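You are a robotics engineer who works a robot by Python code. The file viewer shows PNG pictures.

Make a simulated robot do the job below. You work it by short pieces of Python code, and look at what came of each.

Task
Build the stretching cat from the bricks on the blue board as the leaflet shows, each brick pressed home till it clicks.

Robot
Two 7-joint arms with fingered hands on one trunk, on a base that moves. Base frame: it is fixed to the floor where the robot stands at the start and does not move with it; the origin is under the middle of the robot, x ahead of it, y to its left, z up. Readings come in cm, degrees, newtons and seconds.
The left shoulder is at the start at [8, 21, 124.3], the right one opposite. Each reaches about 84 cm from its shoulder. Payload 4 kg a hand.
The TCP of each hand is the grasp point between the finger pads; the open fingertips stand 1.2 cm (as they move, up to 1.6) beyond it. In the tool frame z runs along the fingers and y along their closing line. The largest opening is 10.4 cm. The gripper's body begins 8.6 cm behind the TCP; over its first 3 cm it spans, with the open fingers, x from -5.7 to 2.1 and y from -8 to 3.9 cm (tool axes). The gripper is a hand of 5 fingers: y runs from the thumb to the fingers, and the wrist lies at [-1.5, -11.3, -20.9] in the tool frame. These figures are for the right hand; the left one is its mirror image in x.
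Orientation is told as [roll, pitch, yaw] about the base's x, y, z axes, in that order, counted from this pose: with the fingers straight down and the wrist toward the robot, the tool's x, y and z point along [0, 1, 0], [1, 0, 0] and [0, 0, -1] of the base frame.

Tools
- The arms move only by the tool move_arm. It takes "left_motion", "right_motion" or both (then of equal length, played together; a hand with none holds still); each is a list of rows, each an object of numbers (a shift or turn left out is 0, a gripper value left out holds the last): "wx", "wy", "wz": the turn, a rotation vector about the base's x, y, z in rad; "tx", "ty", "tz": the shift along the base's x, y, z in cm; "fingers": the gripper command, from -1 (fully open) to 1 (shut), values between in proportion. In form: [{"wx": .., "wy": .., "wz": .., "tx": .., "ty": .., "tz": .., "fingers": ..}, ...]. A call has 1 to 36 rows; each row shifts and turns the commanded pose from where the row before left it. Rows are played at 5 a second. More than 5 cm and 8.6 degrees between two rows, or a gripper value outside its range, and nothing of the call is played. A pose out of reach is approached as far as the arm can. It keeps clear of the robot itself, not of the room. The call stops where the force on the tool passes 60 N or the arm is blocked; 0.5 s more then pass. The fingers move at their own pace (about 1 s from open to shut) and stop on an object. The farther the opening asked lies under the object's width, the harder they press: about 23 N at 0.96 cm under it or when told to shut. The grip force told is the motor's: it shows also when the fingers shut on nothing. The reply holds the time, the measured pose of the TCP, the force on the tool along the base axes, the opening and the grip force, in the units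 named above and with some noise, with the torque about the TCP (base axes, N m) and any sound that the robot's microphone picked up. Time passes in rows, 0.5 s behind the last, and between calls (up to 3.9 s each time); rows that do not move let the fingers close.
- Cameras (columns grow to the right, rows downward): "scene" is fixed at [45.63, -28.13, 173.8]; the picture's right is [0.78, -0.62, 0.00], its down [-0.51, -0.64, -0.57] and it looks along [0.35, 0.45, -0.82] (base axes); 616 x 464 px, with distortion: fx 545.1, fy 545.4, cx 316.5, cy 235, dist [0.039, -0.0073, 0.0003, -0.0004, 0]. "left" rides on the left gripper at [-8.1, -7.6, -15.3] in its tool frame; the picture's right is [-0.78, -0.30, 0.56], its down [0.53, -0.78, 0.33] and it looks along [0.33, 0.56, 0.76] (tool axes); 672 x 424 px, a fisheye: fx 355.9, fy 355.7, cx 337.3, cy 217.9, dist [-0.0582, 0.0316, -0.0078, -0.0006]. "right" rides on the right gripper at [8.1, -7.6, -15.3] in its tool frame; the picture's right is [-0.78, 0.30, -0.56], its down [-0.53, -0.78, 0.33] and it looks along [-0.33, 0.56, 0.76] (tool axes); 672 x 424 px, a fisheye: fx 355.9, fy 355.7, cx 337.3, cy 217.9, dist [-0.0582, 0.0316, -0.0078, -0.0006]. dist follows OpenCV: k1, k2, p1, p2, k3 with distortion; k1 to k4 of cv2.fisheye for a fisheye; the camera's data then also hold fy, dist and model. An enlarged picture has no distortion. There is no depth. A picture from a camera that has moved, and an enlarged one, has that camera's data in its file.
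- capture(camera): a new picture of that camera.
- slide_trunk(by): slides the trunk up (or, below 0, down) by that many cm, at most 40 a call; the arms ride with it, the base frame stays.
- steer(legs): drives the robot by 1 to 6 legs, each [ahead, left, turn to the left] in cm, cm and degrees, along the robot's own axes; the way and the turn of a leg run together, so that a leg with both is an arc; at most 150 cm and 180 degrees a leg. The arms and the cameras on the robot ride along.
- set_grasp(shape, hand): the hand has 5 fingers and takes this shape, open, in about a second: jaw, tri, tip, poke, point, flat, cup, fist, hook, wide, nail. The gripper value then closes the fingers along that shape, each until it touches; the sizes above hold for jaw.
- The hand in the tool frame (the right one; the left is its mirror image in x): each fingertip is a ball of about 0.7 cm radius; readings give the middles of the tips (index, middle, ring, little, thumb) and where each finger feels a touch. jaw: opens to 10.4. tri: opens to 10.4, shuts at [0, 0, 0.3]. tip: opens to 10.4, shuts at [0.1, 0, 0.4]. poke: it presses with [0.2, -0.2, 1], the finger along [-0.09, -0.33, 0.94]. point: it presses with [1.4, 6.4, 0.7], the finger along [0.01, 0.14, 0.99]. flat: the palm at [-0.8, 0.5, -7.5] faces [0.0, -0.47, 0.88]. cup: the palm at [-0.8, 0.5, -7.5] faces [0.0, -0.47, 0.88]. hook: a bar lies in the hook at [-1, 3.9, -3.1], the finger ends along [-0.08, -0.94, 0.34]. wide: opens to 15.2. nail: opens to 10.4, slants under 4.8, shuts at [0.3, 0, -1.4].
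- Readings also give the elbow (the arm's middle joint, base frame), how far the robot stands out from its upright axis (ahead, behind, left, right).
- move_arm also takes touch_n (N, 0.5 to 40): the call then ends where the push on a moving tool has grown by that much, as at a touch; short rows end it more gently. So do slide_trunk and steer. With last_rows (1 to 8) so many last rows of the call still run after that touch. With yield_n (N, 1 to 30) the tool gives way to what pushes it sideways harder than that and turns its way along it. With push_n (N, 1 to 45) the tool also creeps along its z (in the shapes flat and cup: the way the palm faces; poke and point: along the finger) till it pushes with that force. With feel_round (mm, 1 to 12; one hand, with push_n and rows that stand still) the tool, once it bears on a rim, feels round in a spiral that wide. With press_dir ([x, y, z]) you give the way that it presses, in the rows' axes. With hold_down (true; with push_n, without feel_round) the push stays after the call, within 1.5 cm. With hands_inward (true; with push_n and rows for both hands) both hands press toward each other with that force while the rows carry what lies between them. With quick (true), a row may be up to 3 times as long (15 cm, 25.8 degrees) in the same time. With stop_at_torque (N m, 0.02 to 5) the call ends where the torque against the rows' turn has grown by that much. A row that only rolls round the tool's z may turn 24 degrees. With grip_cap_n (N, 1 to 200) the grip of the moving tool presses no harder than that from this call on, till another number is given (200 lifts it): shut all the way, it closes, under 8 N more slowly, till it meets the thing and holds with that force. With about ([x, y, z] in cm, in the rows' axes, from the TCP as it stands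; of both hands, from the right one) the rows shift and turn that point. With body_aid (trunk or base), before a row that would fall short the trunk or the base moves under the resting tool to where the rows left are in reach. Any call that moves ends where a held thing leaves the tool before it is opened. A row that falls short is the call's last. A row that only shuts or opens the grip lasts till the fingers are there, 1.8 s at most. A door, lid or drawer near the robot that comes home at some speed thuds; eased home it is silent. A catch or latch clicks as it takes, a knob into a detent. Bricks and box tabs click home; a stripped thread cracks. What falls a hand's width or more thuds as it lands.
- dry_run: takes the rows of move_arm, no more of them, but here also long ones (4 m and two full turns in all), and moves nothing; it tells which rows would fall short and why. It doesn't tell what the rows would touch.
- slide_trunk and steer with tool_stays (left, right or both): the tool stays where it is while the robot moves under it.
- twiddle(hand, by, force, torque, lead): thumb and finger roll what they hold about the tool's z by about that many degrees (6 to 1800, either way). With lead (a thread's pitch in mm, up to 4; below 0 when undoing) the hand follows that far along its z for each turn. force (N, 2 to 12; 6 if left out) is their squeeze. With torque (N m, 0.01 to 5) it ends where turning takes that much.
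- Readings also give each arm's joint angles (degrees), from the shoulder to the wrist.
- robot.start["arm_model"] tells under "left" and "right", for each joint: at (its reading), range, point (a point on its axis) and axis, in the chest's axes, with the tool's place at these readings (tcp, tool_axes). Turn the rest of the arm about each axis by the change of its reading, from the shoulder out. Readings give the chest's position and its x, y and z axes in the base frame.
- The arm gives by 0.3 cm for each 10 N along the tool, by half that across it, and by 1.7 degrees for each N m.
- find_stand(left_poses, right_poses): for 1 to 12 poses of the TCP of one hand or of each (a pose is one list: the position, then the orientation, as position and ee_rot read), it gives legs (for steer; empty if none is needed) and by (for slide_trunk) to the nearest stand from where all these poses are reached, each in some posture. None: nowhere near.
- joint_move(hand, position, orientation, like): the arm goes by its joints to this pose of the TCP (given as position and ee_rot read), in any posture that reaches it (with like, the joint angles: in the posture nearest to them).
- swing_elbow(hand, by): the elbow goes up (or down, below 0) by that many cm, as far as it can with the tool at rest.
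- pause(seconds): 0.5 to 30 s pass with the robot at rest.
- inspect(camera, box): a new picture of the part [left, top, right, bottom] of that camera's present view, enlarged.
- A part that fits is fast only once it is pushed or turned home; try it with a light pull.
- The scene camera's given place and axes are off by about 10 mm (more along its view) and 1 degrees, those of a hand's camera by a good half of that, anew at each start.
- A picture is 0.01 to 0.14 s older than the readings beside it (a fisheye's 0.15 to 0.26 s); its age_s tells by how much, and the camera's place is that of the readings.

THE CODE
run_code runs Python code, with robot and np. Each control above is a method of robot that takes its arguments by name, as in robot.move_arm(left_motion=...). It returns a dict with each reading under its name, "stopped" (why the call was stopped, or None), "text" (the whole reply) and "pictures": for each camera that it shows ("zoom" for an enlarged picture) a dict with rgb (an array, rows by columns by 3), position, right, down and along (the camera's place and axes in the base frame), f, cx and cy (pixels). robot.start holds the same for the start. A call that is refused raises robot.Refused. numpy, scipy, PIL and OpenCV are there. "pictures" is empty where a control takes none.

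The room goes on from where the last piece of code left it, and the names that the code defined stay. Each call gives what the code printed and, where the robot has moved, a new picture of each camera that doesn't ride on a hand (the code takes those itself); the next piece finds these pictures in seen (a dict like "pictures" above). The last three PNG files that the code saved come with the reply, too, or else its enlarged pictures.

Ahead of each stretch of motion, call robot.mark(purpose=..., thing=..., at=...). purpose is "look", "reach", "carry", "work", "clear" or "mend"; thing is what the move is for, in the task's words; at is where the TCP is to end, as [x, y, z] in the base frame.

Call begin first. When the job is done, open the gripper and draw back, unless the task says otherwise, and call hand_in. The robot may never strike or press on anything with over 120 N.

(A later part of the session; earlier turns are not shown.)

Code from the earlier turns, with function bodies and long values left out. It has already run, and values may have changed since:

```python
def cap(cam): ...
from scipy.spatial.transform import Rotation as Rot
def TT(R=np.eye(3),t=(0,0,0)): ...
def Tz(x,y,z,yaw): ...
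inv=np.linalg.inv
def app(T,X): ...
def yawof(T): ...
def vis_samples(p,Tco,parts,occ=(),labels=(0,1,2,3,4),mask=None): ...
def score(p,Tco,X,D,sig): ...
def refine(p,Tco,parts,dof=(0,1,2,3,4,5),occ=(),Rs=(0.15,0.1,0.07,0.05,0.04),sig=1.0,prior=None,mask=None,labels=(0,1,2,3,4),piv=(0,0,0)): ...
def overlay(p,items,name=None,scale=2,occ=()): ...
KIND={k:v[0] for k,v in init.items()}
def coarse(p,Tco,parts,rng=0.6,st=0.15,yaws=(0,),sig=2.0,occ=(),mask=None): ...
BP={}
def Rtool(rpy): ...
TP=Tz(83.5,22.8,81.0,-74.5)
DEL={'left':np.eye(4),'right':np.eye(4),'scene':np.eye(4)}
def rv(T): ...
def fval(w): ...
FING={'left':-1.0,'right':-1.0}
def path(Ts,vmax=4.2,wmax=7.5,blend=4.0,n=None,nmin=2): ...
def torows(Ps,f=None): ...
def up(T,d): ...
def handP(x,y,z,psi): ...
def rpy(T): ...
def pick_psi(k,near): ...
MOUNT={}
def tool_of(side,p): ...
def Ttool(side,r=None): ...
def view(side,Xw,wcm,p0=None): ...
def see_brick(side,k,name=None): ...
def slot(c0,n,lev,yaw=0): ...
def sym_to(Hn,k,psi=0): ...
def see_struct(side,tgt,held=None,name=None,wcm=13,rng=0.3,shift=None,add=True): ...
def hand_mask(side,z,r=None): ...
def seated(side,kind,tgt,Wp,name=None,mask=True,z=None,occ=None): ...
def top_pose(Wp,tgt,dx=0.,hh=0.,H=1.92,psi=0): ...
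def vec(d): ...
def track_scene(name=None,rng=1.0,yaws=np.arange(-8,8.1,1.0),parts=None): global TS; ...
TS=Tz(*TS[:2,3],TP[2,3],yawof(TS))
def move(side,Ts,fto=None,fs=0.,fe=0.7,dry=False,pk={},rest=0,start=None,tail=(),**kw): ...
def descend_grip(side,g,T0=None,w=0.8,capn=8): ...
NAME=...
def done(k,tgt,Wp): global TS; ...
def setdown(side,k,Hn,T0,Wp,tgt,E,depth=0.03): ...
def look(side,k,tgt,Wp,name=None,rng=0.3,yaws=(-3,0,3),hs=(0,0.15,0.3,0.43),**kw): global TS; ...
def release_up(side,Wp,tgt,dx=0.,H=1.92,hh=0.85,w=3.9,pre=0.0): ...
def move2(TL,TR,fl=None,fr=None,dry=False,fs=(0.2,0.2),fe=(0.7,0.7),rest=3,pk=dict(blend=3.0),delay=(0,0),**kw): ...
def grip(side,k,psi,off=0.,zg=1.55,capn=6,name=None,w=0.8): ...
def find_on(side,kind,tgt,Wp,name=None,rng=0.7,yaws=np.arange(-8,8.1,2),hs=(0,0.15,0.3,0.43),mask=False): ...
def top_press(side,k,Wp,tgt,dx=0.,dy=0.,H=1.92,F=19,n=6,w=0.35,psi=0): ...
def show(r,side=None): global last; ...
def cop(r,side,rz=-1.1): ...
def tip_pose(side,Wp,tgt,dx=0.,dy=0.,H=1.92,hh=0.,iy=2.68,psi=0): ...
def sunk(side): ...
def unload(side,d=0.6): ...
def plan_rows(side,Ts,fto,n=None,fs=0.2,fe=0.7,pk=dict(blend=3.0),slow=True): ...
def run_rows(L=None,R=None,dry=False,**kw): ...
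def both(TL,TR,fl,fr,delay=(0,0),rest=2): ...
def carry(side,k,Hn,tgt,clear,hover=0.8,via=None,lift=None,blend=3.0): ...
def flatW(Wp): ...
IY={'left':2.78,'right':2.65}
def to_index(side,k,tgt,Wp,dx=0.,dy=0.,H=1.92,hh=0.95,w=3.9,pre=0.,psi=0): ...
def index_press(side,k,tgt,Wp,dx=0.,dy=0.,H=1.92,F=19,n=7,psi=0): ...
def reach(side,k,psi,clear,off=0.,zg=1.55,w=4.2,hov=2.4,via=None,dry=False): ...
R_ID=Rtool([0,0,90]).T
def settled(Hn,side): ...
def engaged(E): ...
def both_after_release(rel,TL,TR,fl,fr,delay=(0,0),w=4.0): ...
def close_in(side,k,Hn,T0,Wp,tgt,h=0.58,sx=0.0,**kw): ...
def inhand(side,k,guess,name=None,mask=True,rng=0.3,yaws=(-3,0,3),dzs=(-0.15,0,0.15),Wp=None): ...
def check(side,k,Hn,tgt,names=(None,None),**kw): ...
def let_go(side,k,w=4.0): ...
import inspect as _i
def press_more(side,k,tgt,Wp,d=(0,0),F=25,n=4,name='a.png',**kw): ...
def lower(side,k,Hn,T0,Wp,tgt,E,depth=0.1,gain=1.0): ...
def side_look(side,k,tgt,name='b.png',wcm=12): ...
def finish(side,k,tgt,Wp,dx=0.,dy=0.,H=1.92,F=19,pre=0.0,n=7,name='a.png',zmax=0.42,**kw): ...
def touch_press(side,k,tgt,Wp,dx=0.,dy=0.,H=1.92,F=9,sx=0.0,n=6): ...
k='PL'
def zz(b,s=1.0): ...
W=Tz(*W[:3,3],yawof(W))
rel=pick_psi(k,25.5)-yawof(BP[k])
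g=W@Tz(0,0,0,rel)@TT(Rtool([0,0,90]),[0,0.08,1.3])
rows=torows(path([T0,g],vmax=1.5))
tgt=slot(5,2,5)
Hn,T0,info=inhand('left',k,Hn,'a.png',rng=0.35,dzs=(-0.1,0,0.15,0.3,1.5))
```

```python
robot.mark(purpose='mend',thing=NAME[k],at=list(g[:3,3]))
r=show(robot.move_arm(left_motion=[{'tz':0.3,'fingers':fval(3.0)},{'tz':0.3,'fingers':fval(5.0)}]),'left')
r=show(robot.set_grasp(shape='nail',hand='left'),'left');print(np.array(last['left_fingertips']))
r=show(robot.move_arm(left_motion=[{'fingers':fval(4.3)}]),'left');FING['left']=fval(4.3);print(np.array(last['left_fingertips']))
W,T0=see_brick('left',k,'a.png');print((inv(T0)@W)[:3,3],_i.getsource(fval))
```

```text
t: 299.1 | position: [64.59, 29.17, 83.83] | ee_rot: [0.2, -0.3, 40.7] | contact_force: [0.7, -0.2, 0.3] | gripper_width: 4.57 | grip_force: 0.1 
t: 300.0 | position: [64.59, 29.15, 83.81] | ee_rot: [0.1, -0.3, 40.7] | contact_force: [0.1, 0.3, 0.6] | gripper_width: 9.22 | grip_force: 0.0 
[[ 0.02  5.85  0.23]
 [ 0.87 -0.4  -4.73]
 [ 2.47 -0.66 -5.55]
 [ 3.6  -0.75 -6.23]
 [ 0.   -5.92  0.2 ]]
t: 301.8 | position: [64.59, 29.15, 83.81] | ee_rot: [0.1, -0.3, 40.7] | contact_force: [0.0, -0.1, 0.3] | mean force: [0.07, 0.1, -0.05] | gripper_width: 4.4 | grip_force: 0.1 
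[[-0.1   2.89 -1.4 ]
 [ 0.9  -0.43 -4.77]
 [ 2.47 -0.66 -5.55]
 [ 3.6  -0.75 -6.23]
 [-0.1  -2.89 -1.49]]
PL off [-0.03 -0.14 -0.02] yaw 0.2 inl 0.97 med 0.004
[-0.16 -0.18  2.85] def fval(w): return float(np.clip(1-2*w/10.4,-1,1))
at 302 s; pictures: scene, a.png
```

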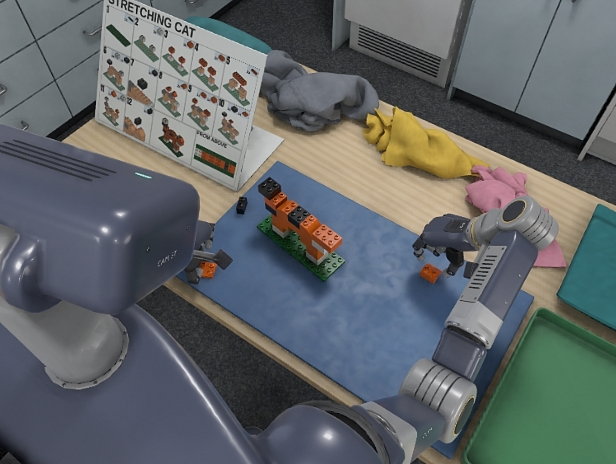

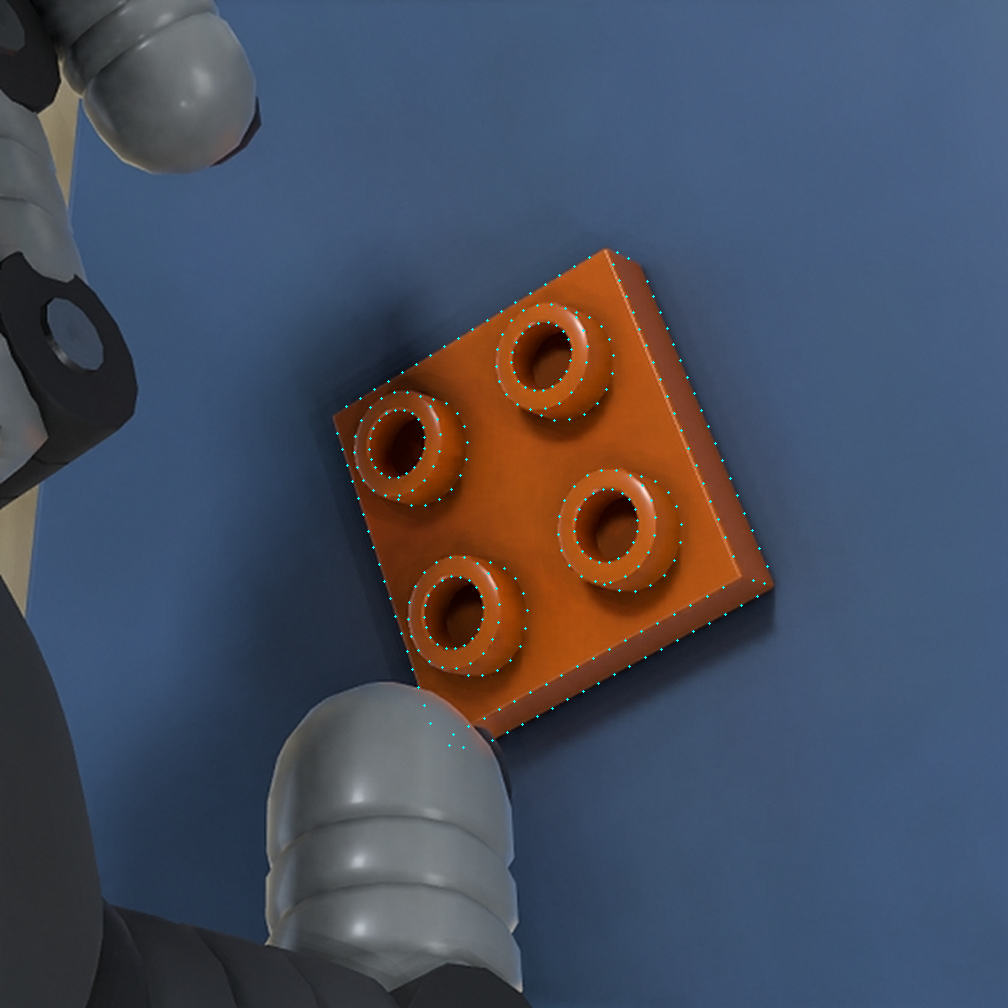

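```python
W=Tz(*W[:3,3],yawof(W));rel=pick_psi(k,25.5)-yawof(BP[k])
g=W@Tz(0,0,0,rel)@TT(Rtool([0,0,90]),[-0.13,0.02,-0.3])
print((inv(g)@W)[:3,3])
robot.mark(purpose='reach',thing=NAME[k],at=list(up(g,-0.35)[:3,3]))
rows=torows(path([T0,g],vmax=1.5))
if run_rows(L=rows,dry=True):
    r=show(robot.move_arm(left_motion=rows,touch_n=3),'left')
    r=show(robot.move_arm(left_motion=[{}]*4,push_n=3),'left')
    Hn,T0,info=inhand('left',k,inv(Ttool('left'))@W,'a.png',rng=0.35,mask=False)
    print(np.array(last['left_fingertips']))
```

```text
[-0.13 -0.02 -0.3 ]
every row is in reach
t: 303.5 | position: [64.49, 28.89, 80.84] | ee_rot: [0.1, -0.3, 41.3] | contact_force: [-0.4, 0.7, 0.7] | gripper_width: 4.4 | grip_force: 0.0 
t: 304.5 | position: [64.57, 28.87, 80.36] | ee_rot: [0.1, -0.3, 41.3] | contact_force: [-0.4, -0.1, -1.0] | mean force: [0.14, 0.15, -0.25] | gripper_width: 4.4 | grip_force: 0.1 
PL in hand [-0.1   0.08 -0.43] rot [ 0.06  0.32 -0.23] change [-0.02  0.28 -0.18] [ 0.26  0.32 -0.02] inl 0.93 med 0.003
[[-0.1   2.89 -1.4 ]
 [ 0.9  -0.43 -4.77]
 [ 2.47 -0.66 -5.55]
 [ 3.6  -0.75 -6.23]
 [-0.1  -2.89 -1.49]]
at 305 s; pictures: scene, a.png
```

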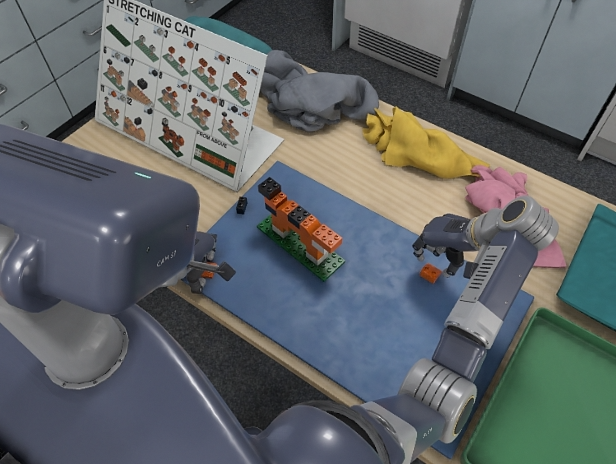

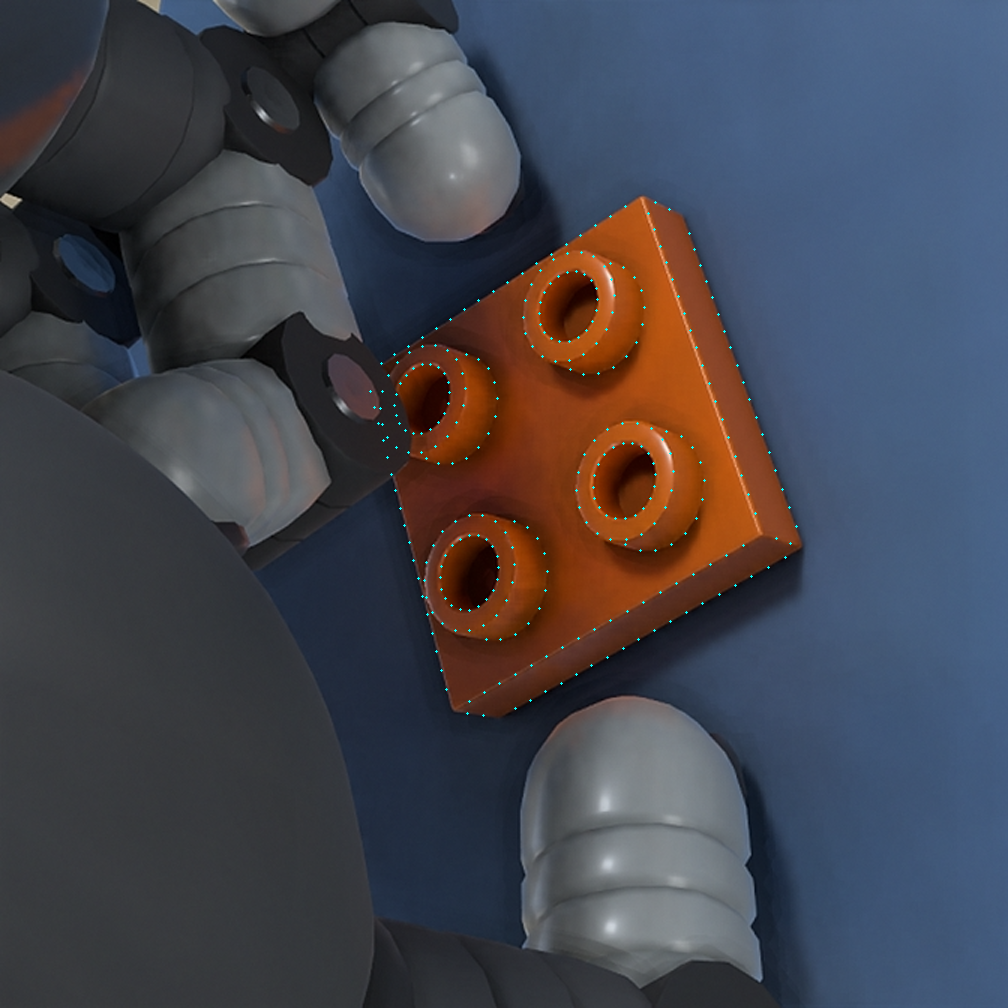

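```python
r=show(robot.move_arm(left_motion=[{'tz':-0.15}]+[{}]*3+[{'fingers':fval(0.8)}],push_n=3,grip_cap_n=5),'left');FING['left']=fval(0.8)
Hn,T0,info=inhand('left',k,inv(Ttool('left'))@W,'a.png',rng=0.35,mask=False)
print(np.array(last['left_fingertips']))
```

```text
t: 306.0 | position: [64.51, 28.92, 80.29] | ee_rot: [0.0, -0.4, 41.3] | contact_force: [0.9, -0.4, 0.8] | mean force: [-0.27, 0.7, 3.98] | gripper_width: 2.99 | grip_force: 4.6 | touch: [[-0.32, 1.39, -0.96], -, -, -, [-0.06, -1.86, -1.19]] 
PL in hand [-0.02 -0.07 -0.64] rot [-0.1   0.38 -1.1 ] change [-0.02  0.08  0.01] [ 0.22  0.31 -0.95] inl 0.83 med 0.003
[[-0.26  1.93 -1.26]
 [ 0.9  -0.43 -4.77]
 [ 2.47 -0.66 -5.55]
 [ 3.6  -0.75 -6.23]
 [-0.1  -2.37 -1.47]]
at 306 s; pictures: scene, a.png
```

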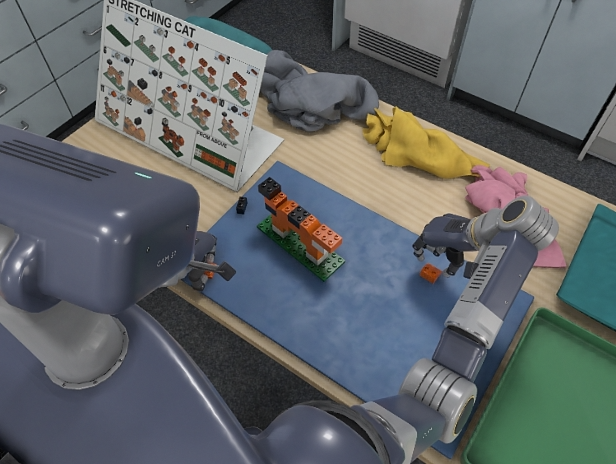

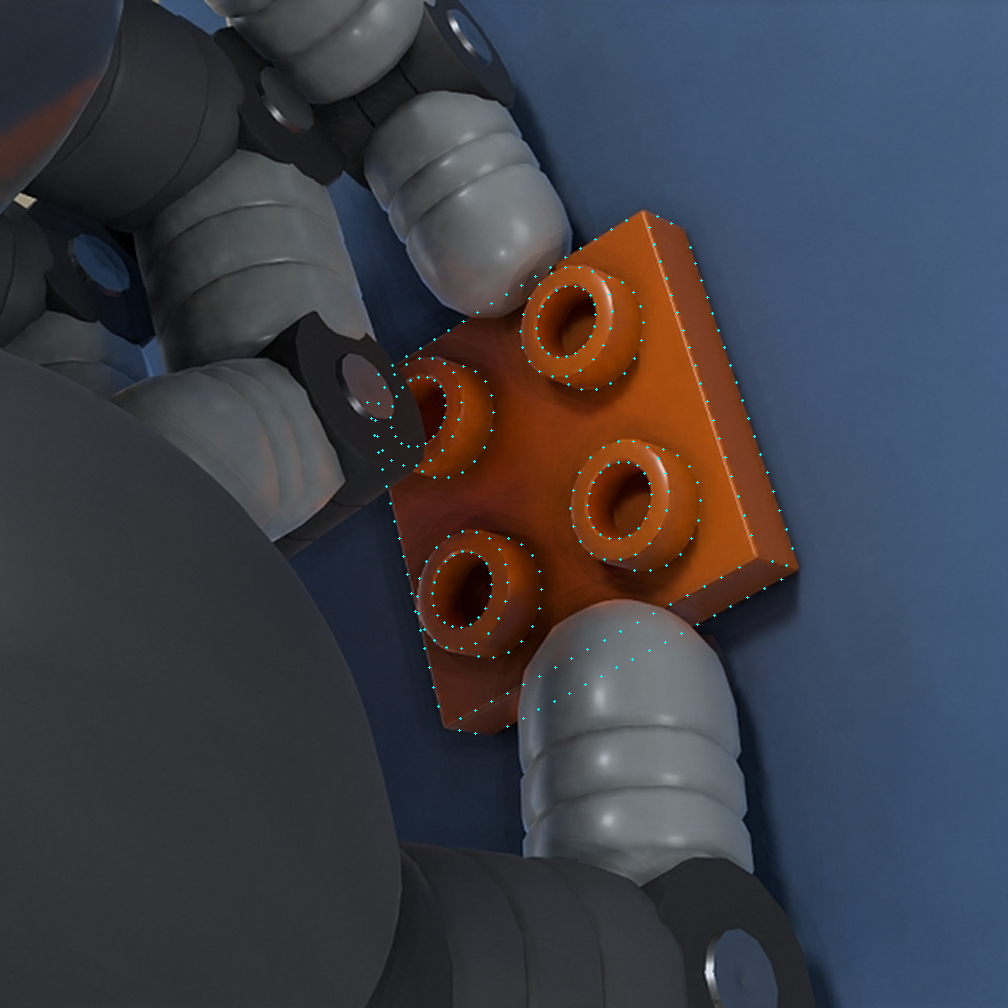

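```python
Hn=sym_to(Hn,k)
robot.mark(purpose='carry',thing=NAME[k],at=list((TS@tgt@inv(Hn))[:3,3]))
r=show(robot.move_arm(left_motion=[{'tz':0.5},{'tz':0.8},{'tz':0.8}]),'left')
Hn,T0,info=inhand('left',k,Hn,'a.png',rng=0.35,dzs=(-0.1,0,0.15,0.3,1.5),mask=False)
print(np.array(last['left_fingertips']))
```

```text
t: 307.1 | position: [64.48, 29.0, 82.27] | ee_rot: [0.0, -0.3, 41.3] | contact_force: [-0.4, 0.3, -0.1] | gripper_width: 2.55 | grip_force: 5.1 | touch: [[0.12, 1.57, -0.87], -, -, -, [0.06, -1.81, -0.81]] 
PL in hand [-0.   -0.11 -0.44] rot [1.43 7.93 0.29] change [-0.01 -0.04 -0.2 ] [1.45 7.56 1.39] inl 0.90 med 0.004
[[-0.18  2.08 -1.3 ]
 [ 0.9  -0.35 -5.72]
 [ 2.46 -0.59 -6.46]
 [ 3.58 -0.62 -6.88]
 [-0.27 -2.13 -1.33]]
at 307 s; pictures: scene, a.png
```

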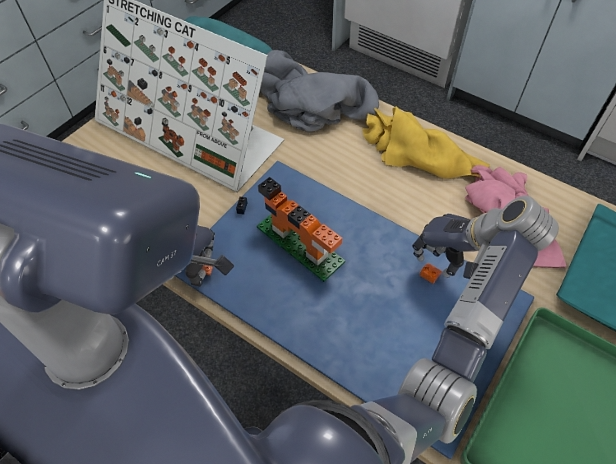

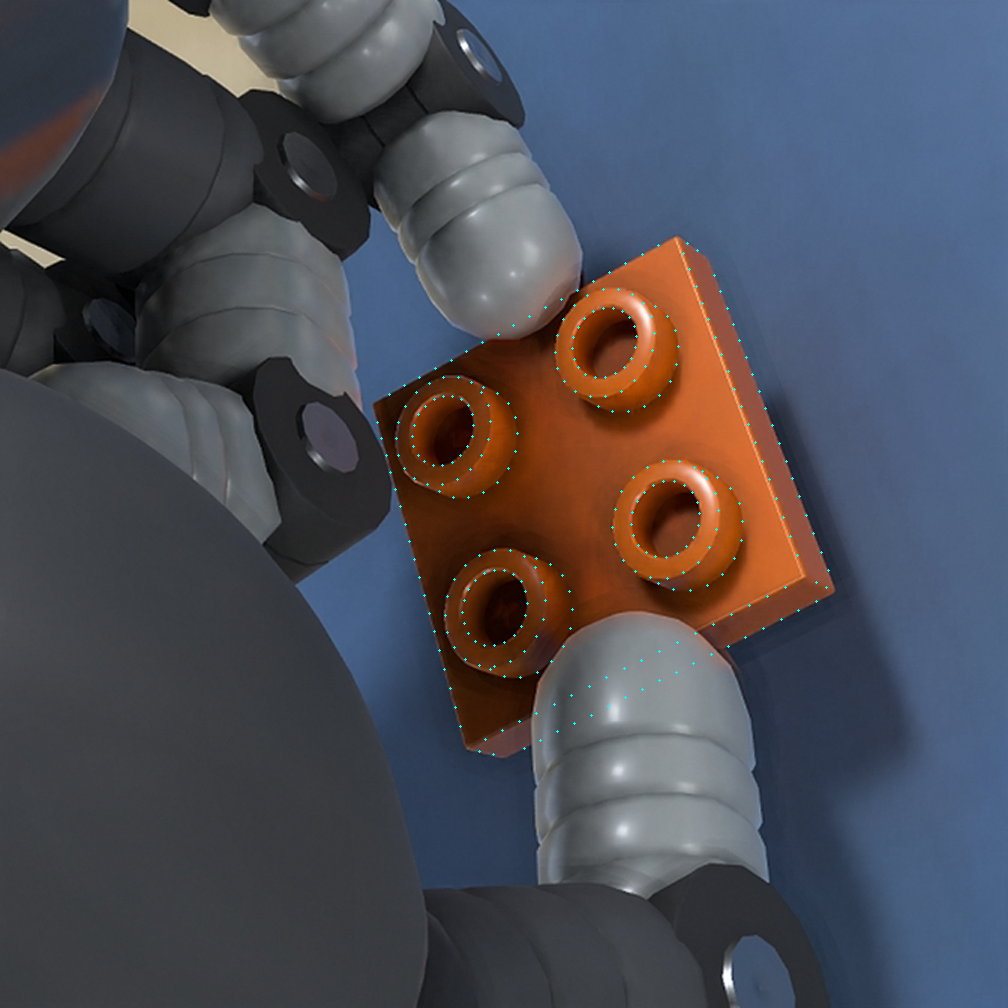

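```python
r=show(robot.pause(seconds=1.0),'left')
Hn,T0,info=inhand('left',k,Hn,'a.png',rng=0.2,dzs=(-0.1,0,0.15),mask=False)
print(np.array(last['left_fingertips']))
```

```text
t: 308.1 | position: [64.49, 29.01, 82.25] | ee_rot: [0.0, -0.3, 41.3] | contact_force: [-0.2, -0.2, 0.1] | mean force: [-0.13, -0.1, 0.13] | gripper_width: 2.54 | grip_force: 4.6 | touch: [[0.11, 1.45, -0.89], -, -, -, [0.02, -1.69, -0.78]] 
PL in hand [ 0.02 -0.13 -0.43] rot [ 2.21  8.59 -0.51] change [-0.02 -0.02 -0.01] [ 0.83  0.65 -0.75] inl 0.91 med 0.004
[[-0.18  2.08 -1.3 ]
 [ 0.94 -0.15 -5.63]
 [ 2.57 -0.59 -6.4 ]
 [ 3.67 -0.56 -6.83]
 [-0.27 -2.13 -1.33]]
at 308 s; pictures: scene, a.png
```

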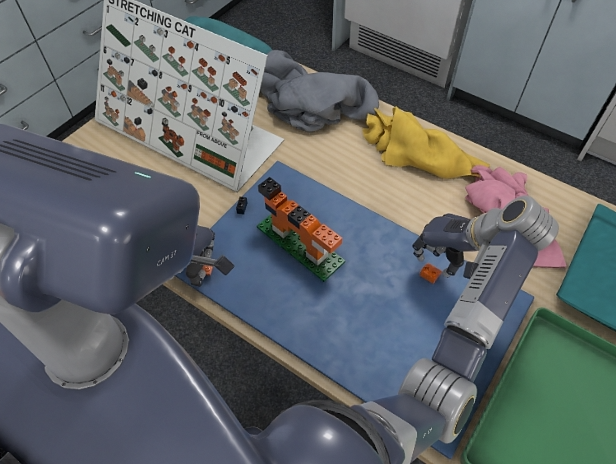

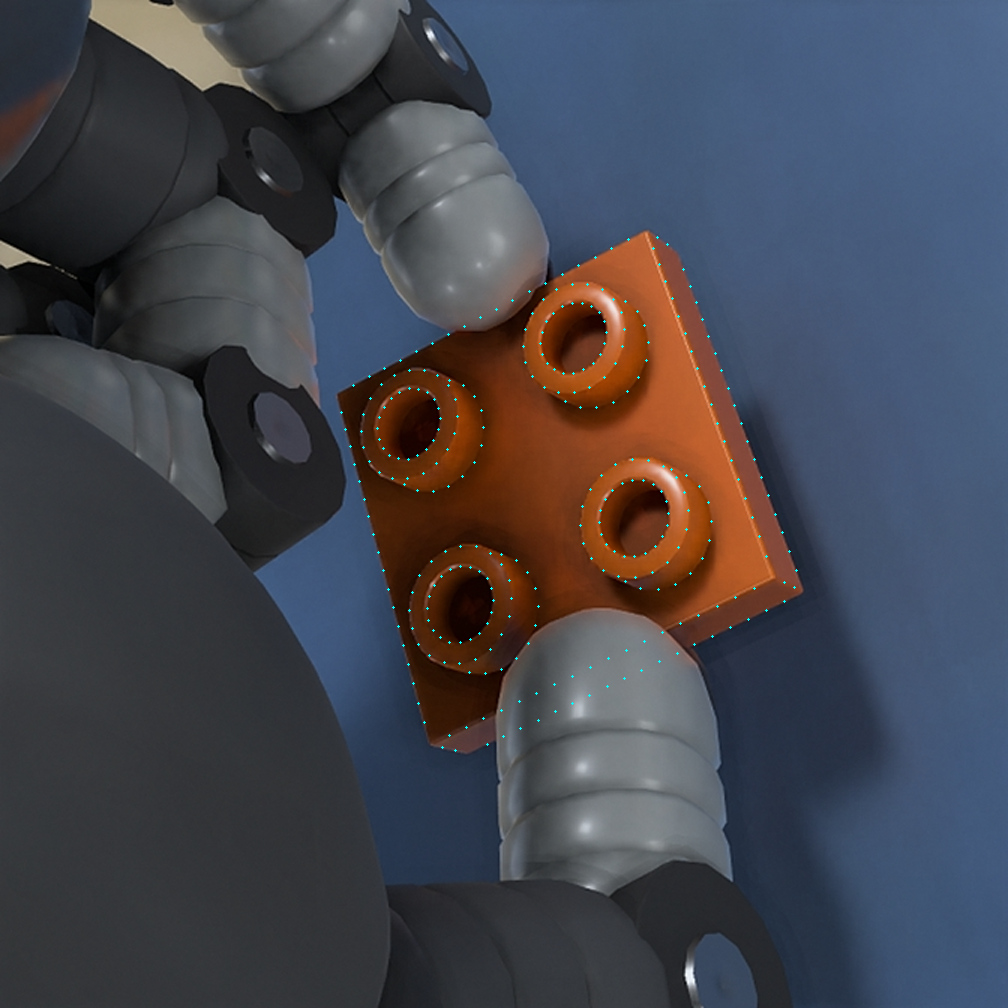

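```python
T0=Ttool('left');Tg=TS@tgt@inv(Hn)
via=TP@TT(t=(-2.5,-9,12.2))@TT(t=-(inv(TP)@Tg)[:3,3])@inv(TP)@Tg
a=TP@TT(t=(1.5,2,5))@inv(TP)@T0
Ps=path([T0,a,via,up(Tg,2.4),up(Tg,1.45)],blend=3.0,vmax=3.6)+[up(Tg,1.05),up(Tg,0.85)]
rows=torows(Ps)+[{}]*2
if run_rows(L=rows,dry=True):
    robot.mark(purpose='carry',thing=NAME[k],at=list(Tg[:3,3]))
    r=run_rows(L=rows)
    Wp,z,T,info=see_struct('left',tgt,(KIND[k],Hn),'b.png',rng=0.6,shift=3.0)
    Hn,T0,_=inhand('left',k,Hn,'a.png',rng=0.25,Wp=Wp,mask=False)
    E=inv(Wp@tgt)@T0@Hn;print('>> brick vs slot',E[:3,3],rv(E))
```

```text
every row is in reach
t: 311.1 | position: [83.05, 22.32, 91.74] | ee_rot: [-8.6, 2.0, 8.8] | contact_force: [0.5, 0.1, 0.1] | mean force: [-0.26, 0.13, 0.21] | gripper_width: 2.53 | grip_force: 5.0 | touch: [[0.16, 1.5, -0.83], -, -, -, [0.25, -1.69, -0.8]] 
structure off [ 0.01 -0.02 -0.05] [-0.   -0.02  0.01] inl 0.71 med 0.011 n 2288
PL in hand [-0.13 -0.28 -0.38] rot [-0.27  9.31  0.75] change [ 0.16 -0.15 -0.02] [-2.57  0.73  1.06] inl 0.63 med 0.011
>> brick vs slot [ 0.3  -0.02  0.9 ] [-2.57  0.78  1.22]
at 311 s; pictures: scene, b.png, a.png
```

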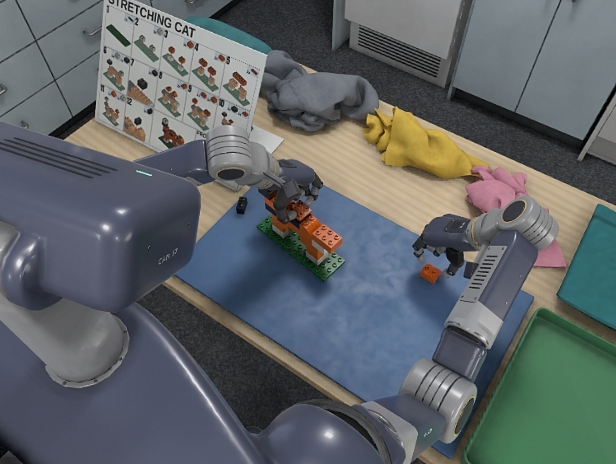

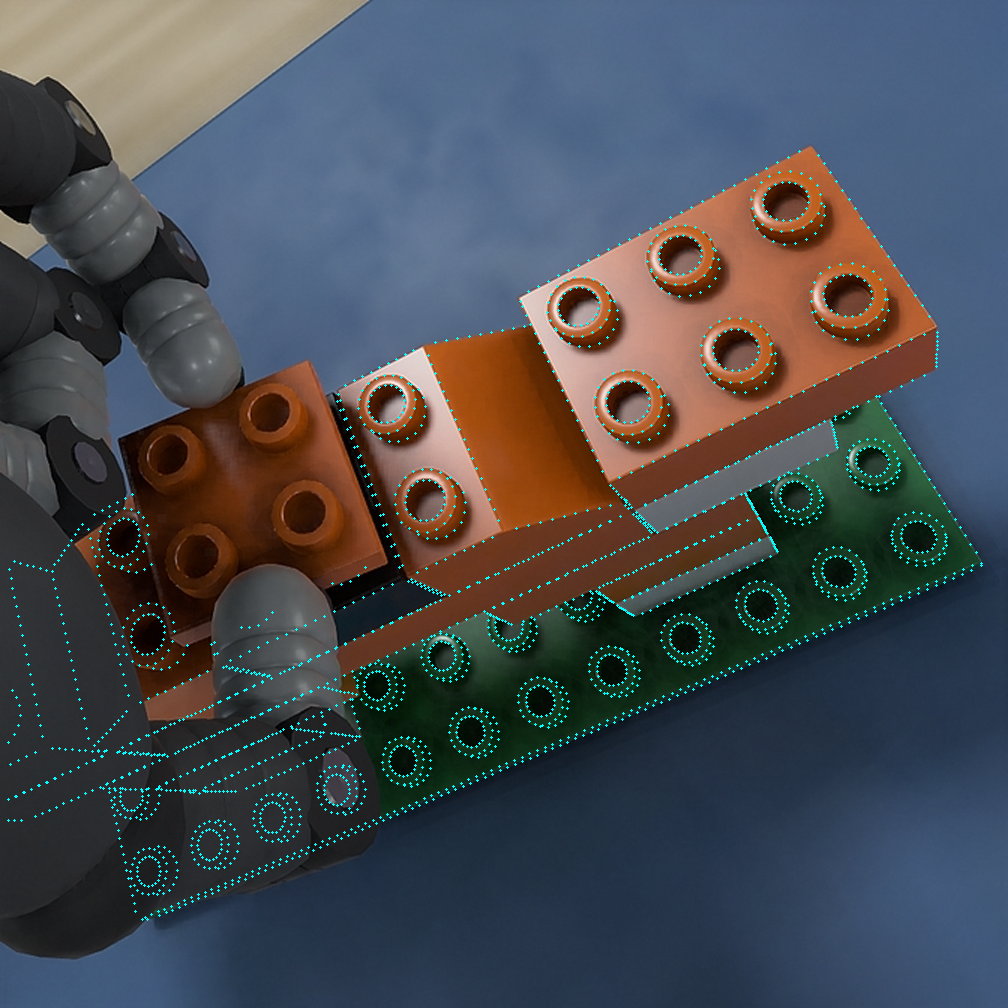

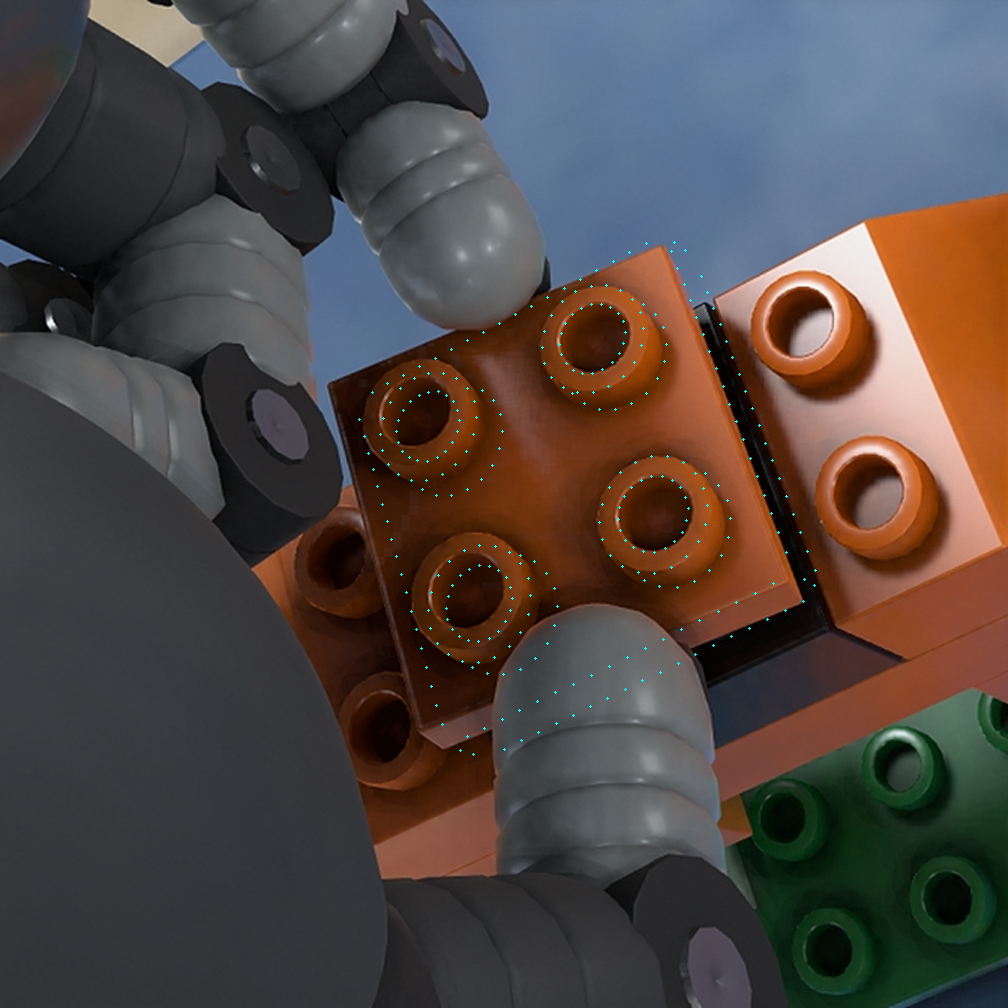

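```python
def inhand_tilt(side,k,guess,Wp,tilts,name='a.png'):
    p0=cap(side);z=view(side,app(tool_of(side,p0)@guess,[0,0,0.5]),7.5,p0);parts=[(KIND[k],np.eye(4))]
    M=MOUNT[side]@DEL[side];out=[]
    for t in tilts:
        G=guess@TT(t=(0,0,0.4))@TT(Rot.from_euler('y',t,degrees=True).as_matrix())@TT(t=(0,0,-0.4))
        a=coarse(z,inv(M)@G,parts,rng=0.3,st=0.05,sig=2.5,yaws=(-3,0,3))
        T1,info=refine(z,a[0],parts,Rs=(0.15,0.12,0.1,0.08,0.06,0.04,0.03),prior=[.3,.3,.3,10,10,5],piv=(0,0,0.6),sig=1.0)
        X,D,L,_=vis_samples(z,T1,parts,[]);out.append((score(z,T1,X,D,1.2),T1,info))
    s,T,info=max(out,key=lambda o:o[0]);H=M@T;T0=tool_of(side,z)
    print('in hand',H[:3,3],rv(inv(TT(R_ID))@H),'inl %.2f'%info['inl'],np.array([o[0] for o in out]))
    overlay(z,[(T,parts)],name,1.5)
    E=inv(Wp@tgt)@T0@H;print('>> vs slot',E[:3,3],rv(E));return H,T0,E
H0=inv(Tg)@TS@tgt
Hn,T0,E=inhand_tilt('left',k,H0,Wp,(0,8,16,24,32))
```

```text
in hand [ 0.11 -0.16 -0.39] [ 1.05 20.62  0.16] inl 0.89 [2.38 3.74 3.74 3.74 2.1 ]
>> vs slot [0.06 0.1  0.88] [-1.25 12.08  0.51]
at 311 s; pictures: a.png
```

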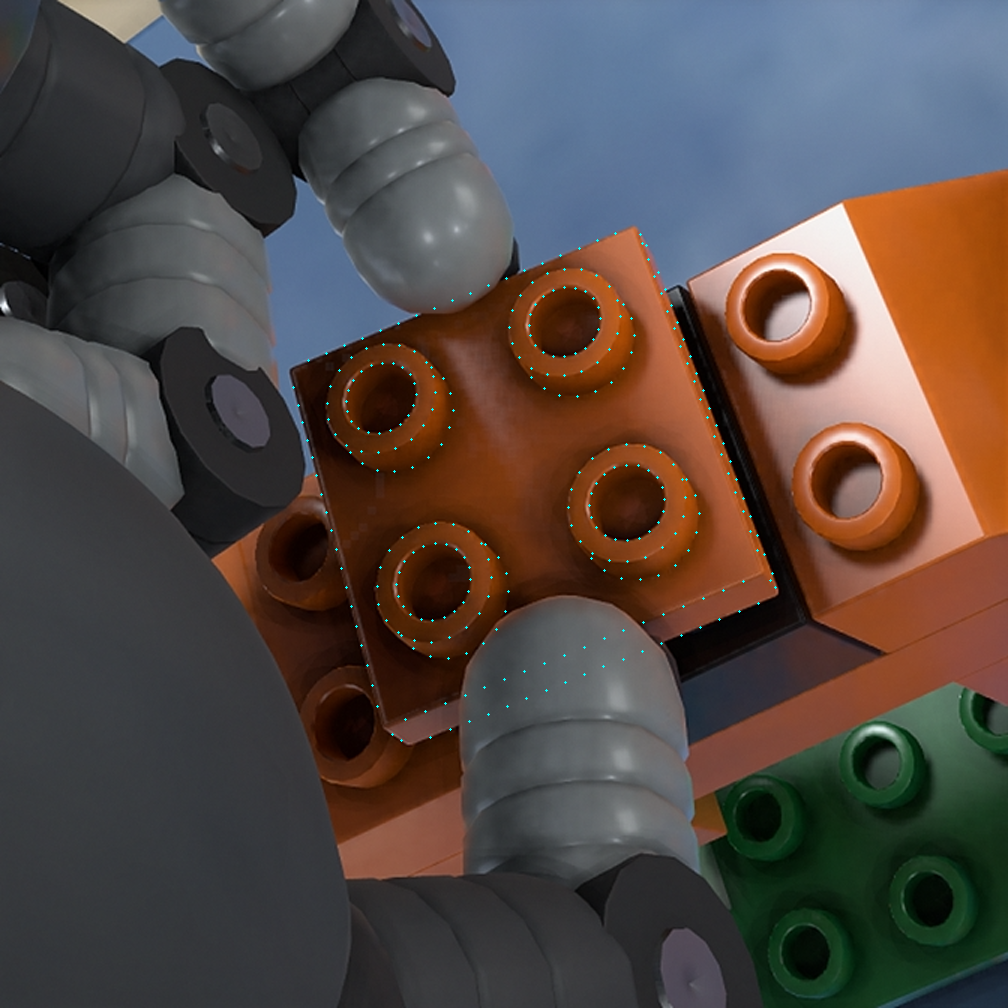

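```python
ax=np.array([0.23,0,-0.83])
def level_about(H,T0,Wp):
    best=None
    for a in np.arange(-40,40,0.1):
        Hl=TT(t=ax)@TT(Rot.from_euler('y',a,degrees=True).as_matrix())@TT(t=-ax)@H
        e=inv(Wp@tgt)@T0@Hl
        if best is None or abs(rv(e)[1])<best[0]: best=(abs(rv(e)[1]),Hl,e)
    return best[1:]
Hl,El=level_about(Hn,T0,Wp);print(El[:3,3],rv(El))
B=T0@Hl;c=Wp[:3,:3]@np.array([-El[0,3]-0.01,-El[1,3],0]);c[2]=0
Rc=TT((Wp@tgt)[:3,:3]@B[:3,:3].T)
A=TT(t=B[:3,3]+c)@Rc@TT(t=-B[:3,3])@T0
dz=El[2,3]-0.22
robot.mark(purpose='work',thing=NAME[k],at=list(up(A,-dz)[:3,3]))
r=show(robot.move_arm(left_motion=torows([T0,A])+[{}]+[{'tz':-dz/3}]*3+[{}]),'left')
Wp,z,T,info=see_struct('left',tgt,(KIND[k],Hl),None,rng=0.4,shift=3.0)
Hn,T0,E=inhand_tilt('left',k,Hl,Wp,(-4,0,6,12))
```

```text
[0.14 0.1  0.93] [-1.24 -0.01  0.86]
t: 312.4 | position: [83.05, 22.42, 91.1] | ee_rot: [-8.6, 0.6, 7.7] | contact_force: [0.1, 0.6, 5.2] | gripper_width: 2.52 | grip_force: 5.3 | touch: [[0.18, 1.62, -0.81], -, -, -, [0.12, -1.72, -0.8]] 
structure off [-0.06 -0.04 -0.09] [-0.04 -0.08  0.1 ] inl 0.71 med 0.010 n 2301
in hand [ 0.05 -0.16 -0.36] [ 0.9  10.42  0.19] inl 0.88 [3.53 3.53 3.53 3.53]
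>> vs slot [-0.02  0.01  0.32] [ 0.13  1.8  -0.26]
at 312 s; pictures: scene, a.png
```

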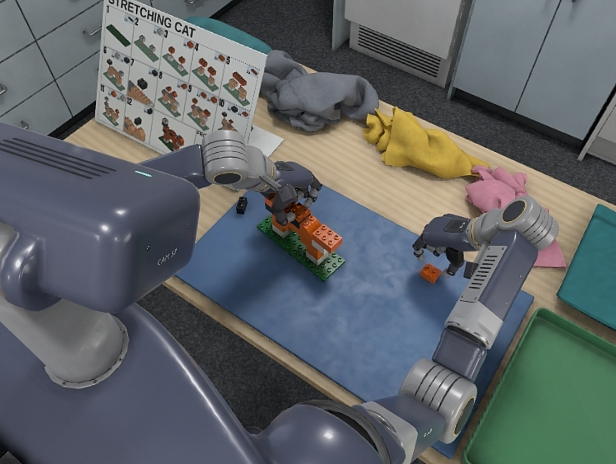

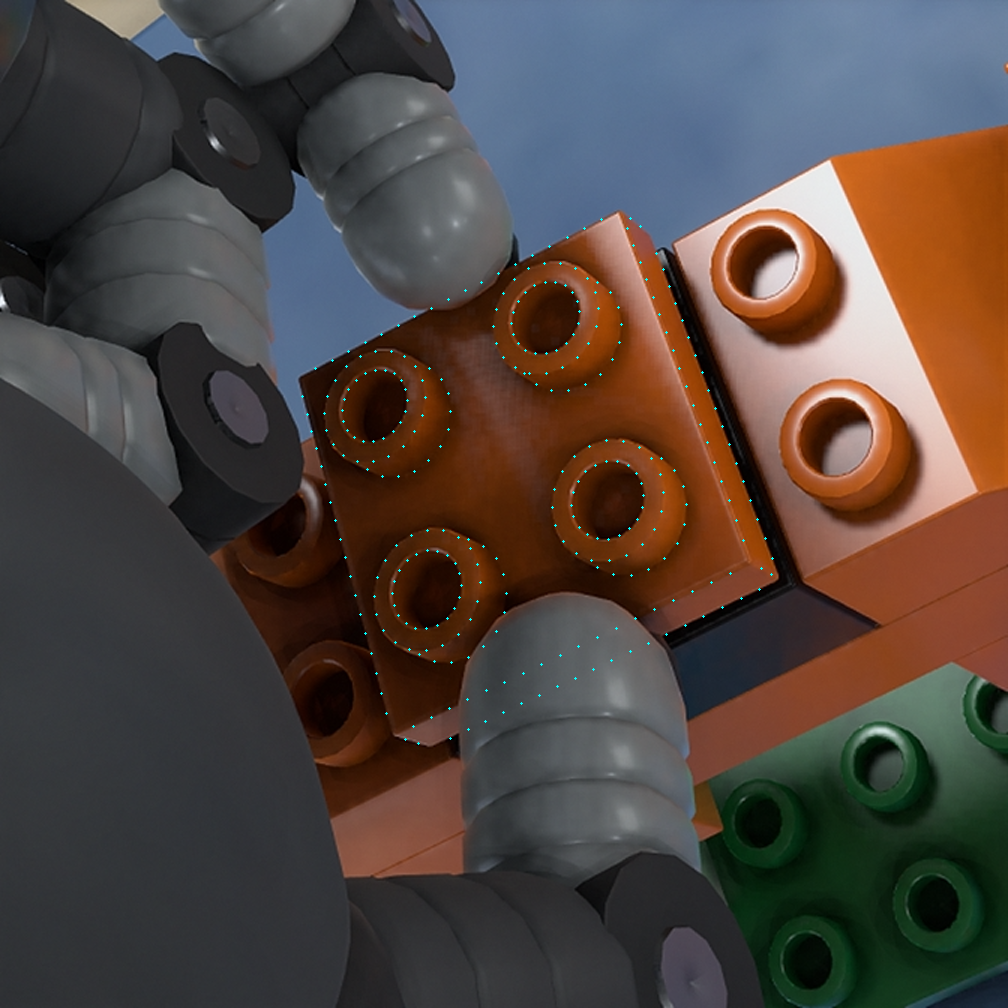

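```python
T0,C0=sunk('left');tp=tip_pose('left',flatW(Wp),tgt,H=0.64,hh=0.95,iy=IY['left'])
robot.mark(purpose='work',thing=NAME[k],at=list(up(tp,-0.95)[:3,3]))
rows=[{'fingers':fval(4.3)}]+torows(path([C0,up(T0,2.0),tp],n=5,blend=1.2))
if run_rows(L=rows,dry=True):
    run_rows(L=rows)
    show(robot.set_grasp(shape='tip',hand='left'),'left');FING['left']=-1
    run_rows(L=[{'fingers':fval(3.9)}])
    print(np.array(last['left_fingertips']))
    Wp,E=look('left',k,tgt,Wp,'a.png',shift=3.0)
```

```text
every row is in reach
t: 315.7 | position: [80.08, 22.12, 94.52] | ee_rot: [-0.2, -0.1, 8.2] | contact_force: [-0.2, 0.4, -0.5] | gripper_width: 4.27 | grip_force: 0.1 
t: 316.6 | position: [80.08, 22.13, 94.5] | ee_rot: [-0.2, 0.0, 8.2] | contact_force: [0.0, 0.2, -0.5] | gripper_width: 9.52 | grip_force: 0.1 
t: 318.5 | position: [80.08, 22.13, 94.5] | ee_rot: [-0.2, 0.0, 8.2] | contact_force: [-0.8, 0.8, 0.0] | mean force: [-0.02, -0.12, -0.03] | gripper_width: 3.95 | grip_force: 0.2 
[[ 0.06  2.58  0.45]
 [ 0.89 -0.36 -4.68]
 [ 2.36 -0.7  -5.62]
 [ 3.62 -0.82 -6.17]
 [-0.02 -2.83  0.37]]
structure off [-0.09 -0.02  0.07] [-0.03 -0.02  0.04] inl 0.84 med 0.010 n 2514
>> brick on slot [-0.02 -0.01  0.3 ] [ 0.32  0.34 -0.09] inl 0.95 med 0.004 [4.28 4.28 4.29 4.29]
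   brick in tool [-0.07  2.83  2.9 ]
at 319 s; pictures: scene, a.png
```

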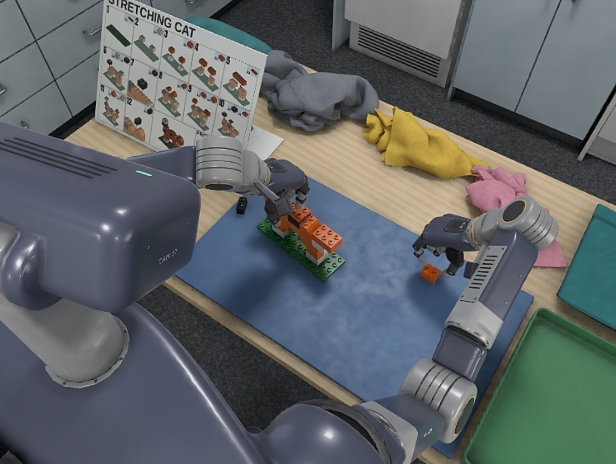

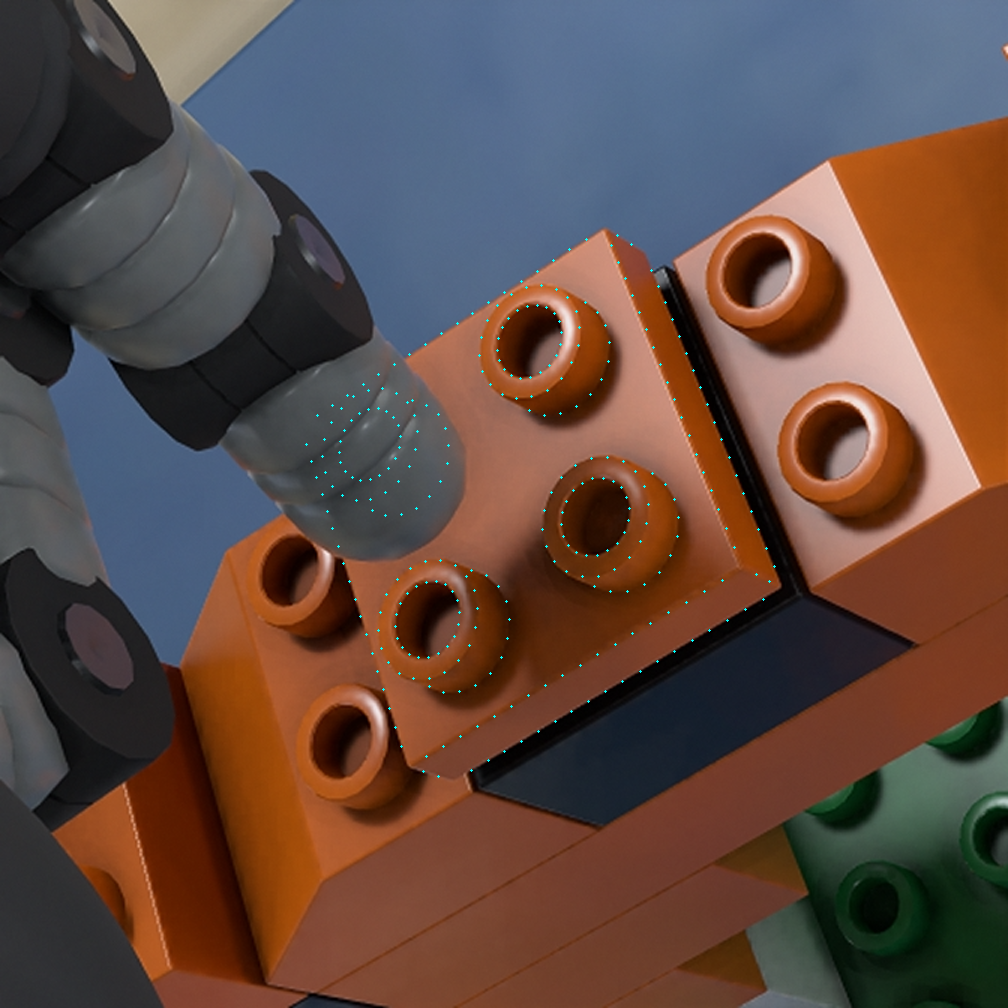

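```python
r=index_press('left',k,tgt,Wp,dy=0.08,H=0.64,F=19,n=7)
Wp,E=look('left',k,tgt,Wp,'a.png',rng=0.15,yaws=(0,),hs=(-0.15,0,0.15,0.3),shift=3.0)
ok='click' in r['text'] and E[2,3]<0.1 and np.hypot(*rv(E)[:2])<1.5
if ok: done(k,tgt,Wp)
print(ok)
```

```text
index off [-0.09 -0.13  1.  ]
t: 320.2 | position: [80.21, 21.99, 92.78] | ee_rot: [-0.4, -1.5, 8.2] | contact_force: [-0.4, -0.6, 18.2] | mean force: [0.07, -0.46, 11.01] | gripper_width: 3.78 | grip_force: 0.1 | touch: [[-0.34, 2.68, 1.17], -, -, -, -] | heard: click 
cop (array([0.24, 2.71]), array([ 0.54, -0.48, 18.2 ]))
structure off [-0.15 -0.01  0.09] [-0.05  0.06 -0.06] inl 0.84 med 0.009 n 2411
>> brick on slot [-0.04  0.03 -0.06] [ 0.57 -0.   -0.03] inl 0.95 med 0.004 [3.79 3.79 3.78 3.78]
   brick in tool [0.14 2.54 1.82]
True
at 320 s; pictures: scene, a.png
```

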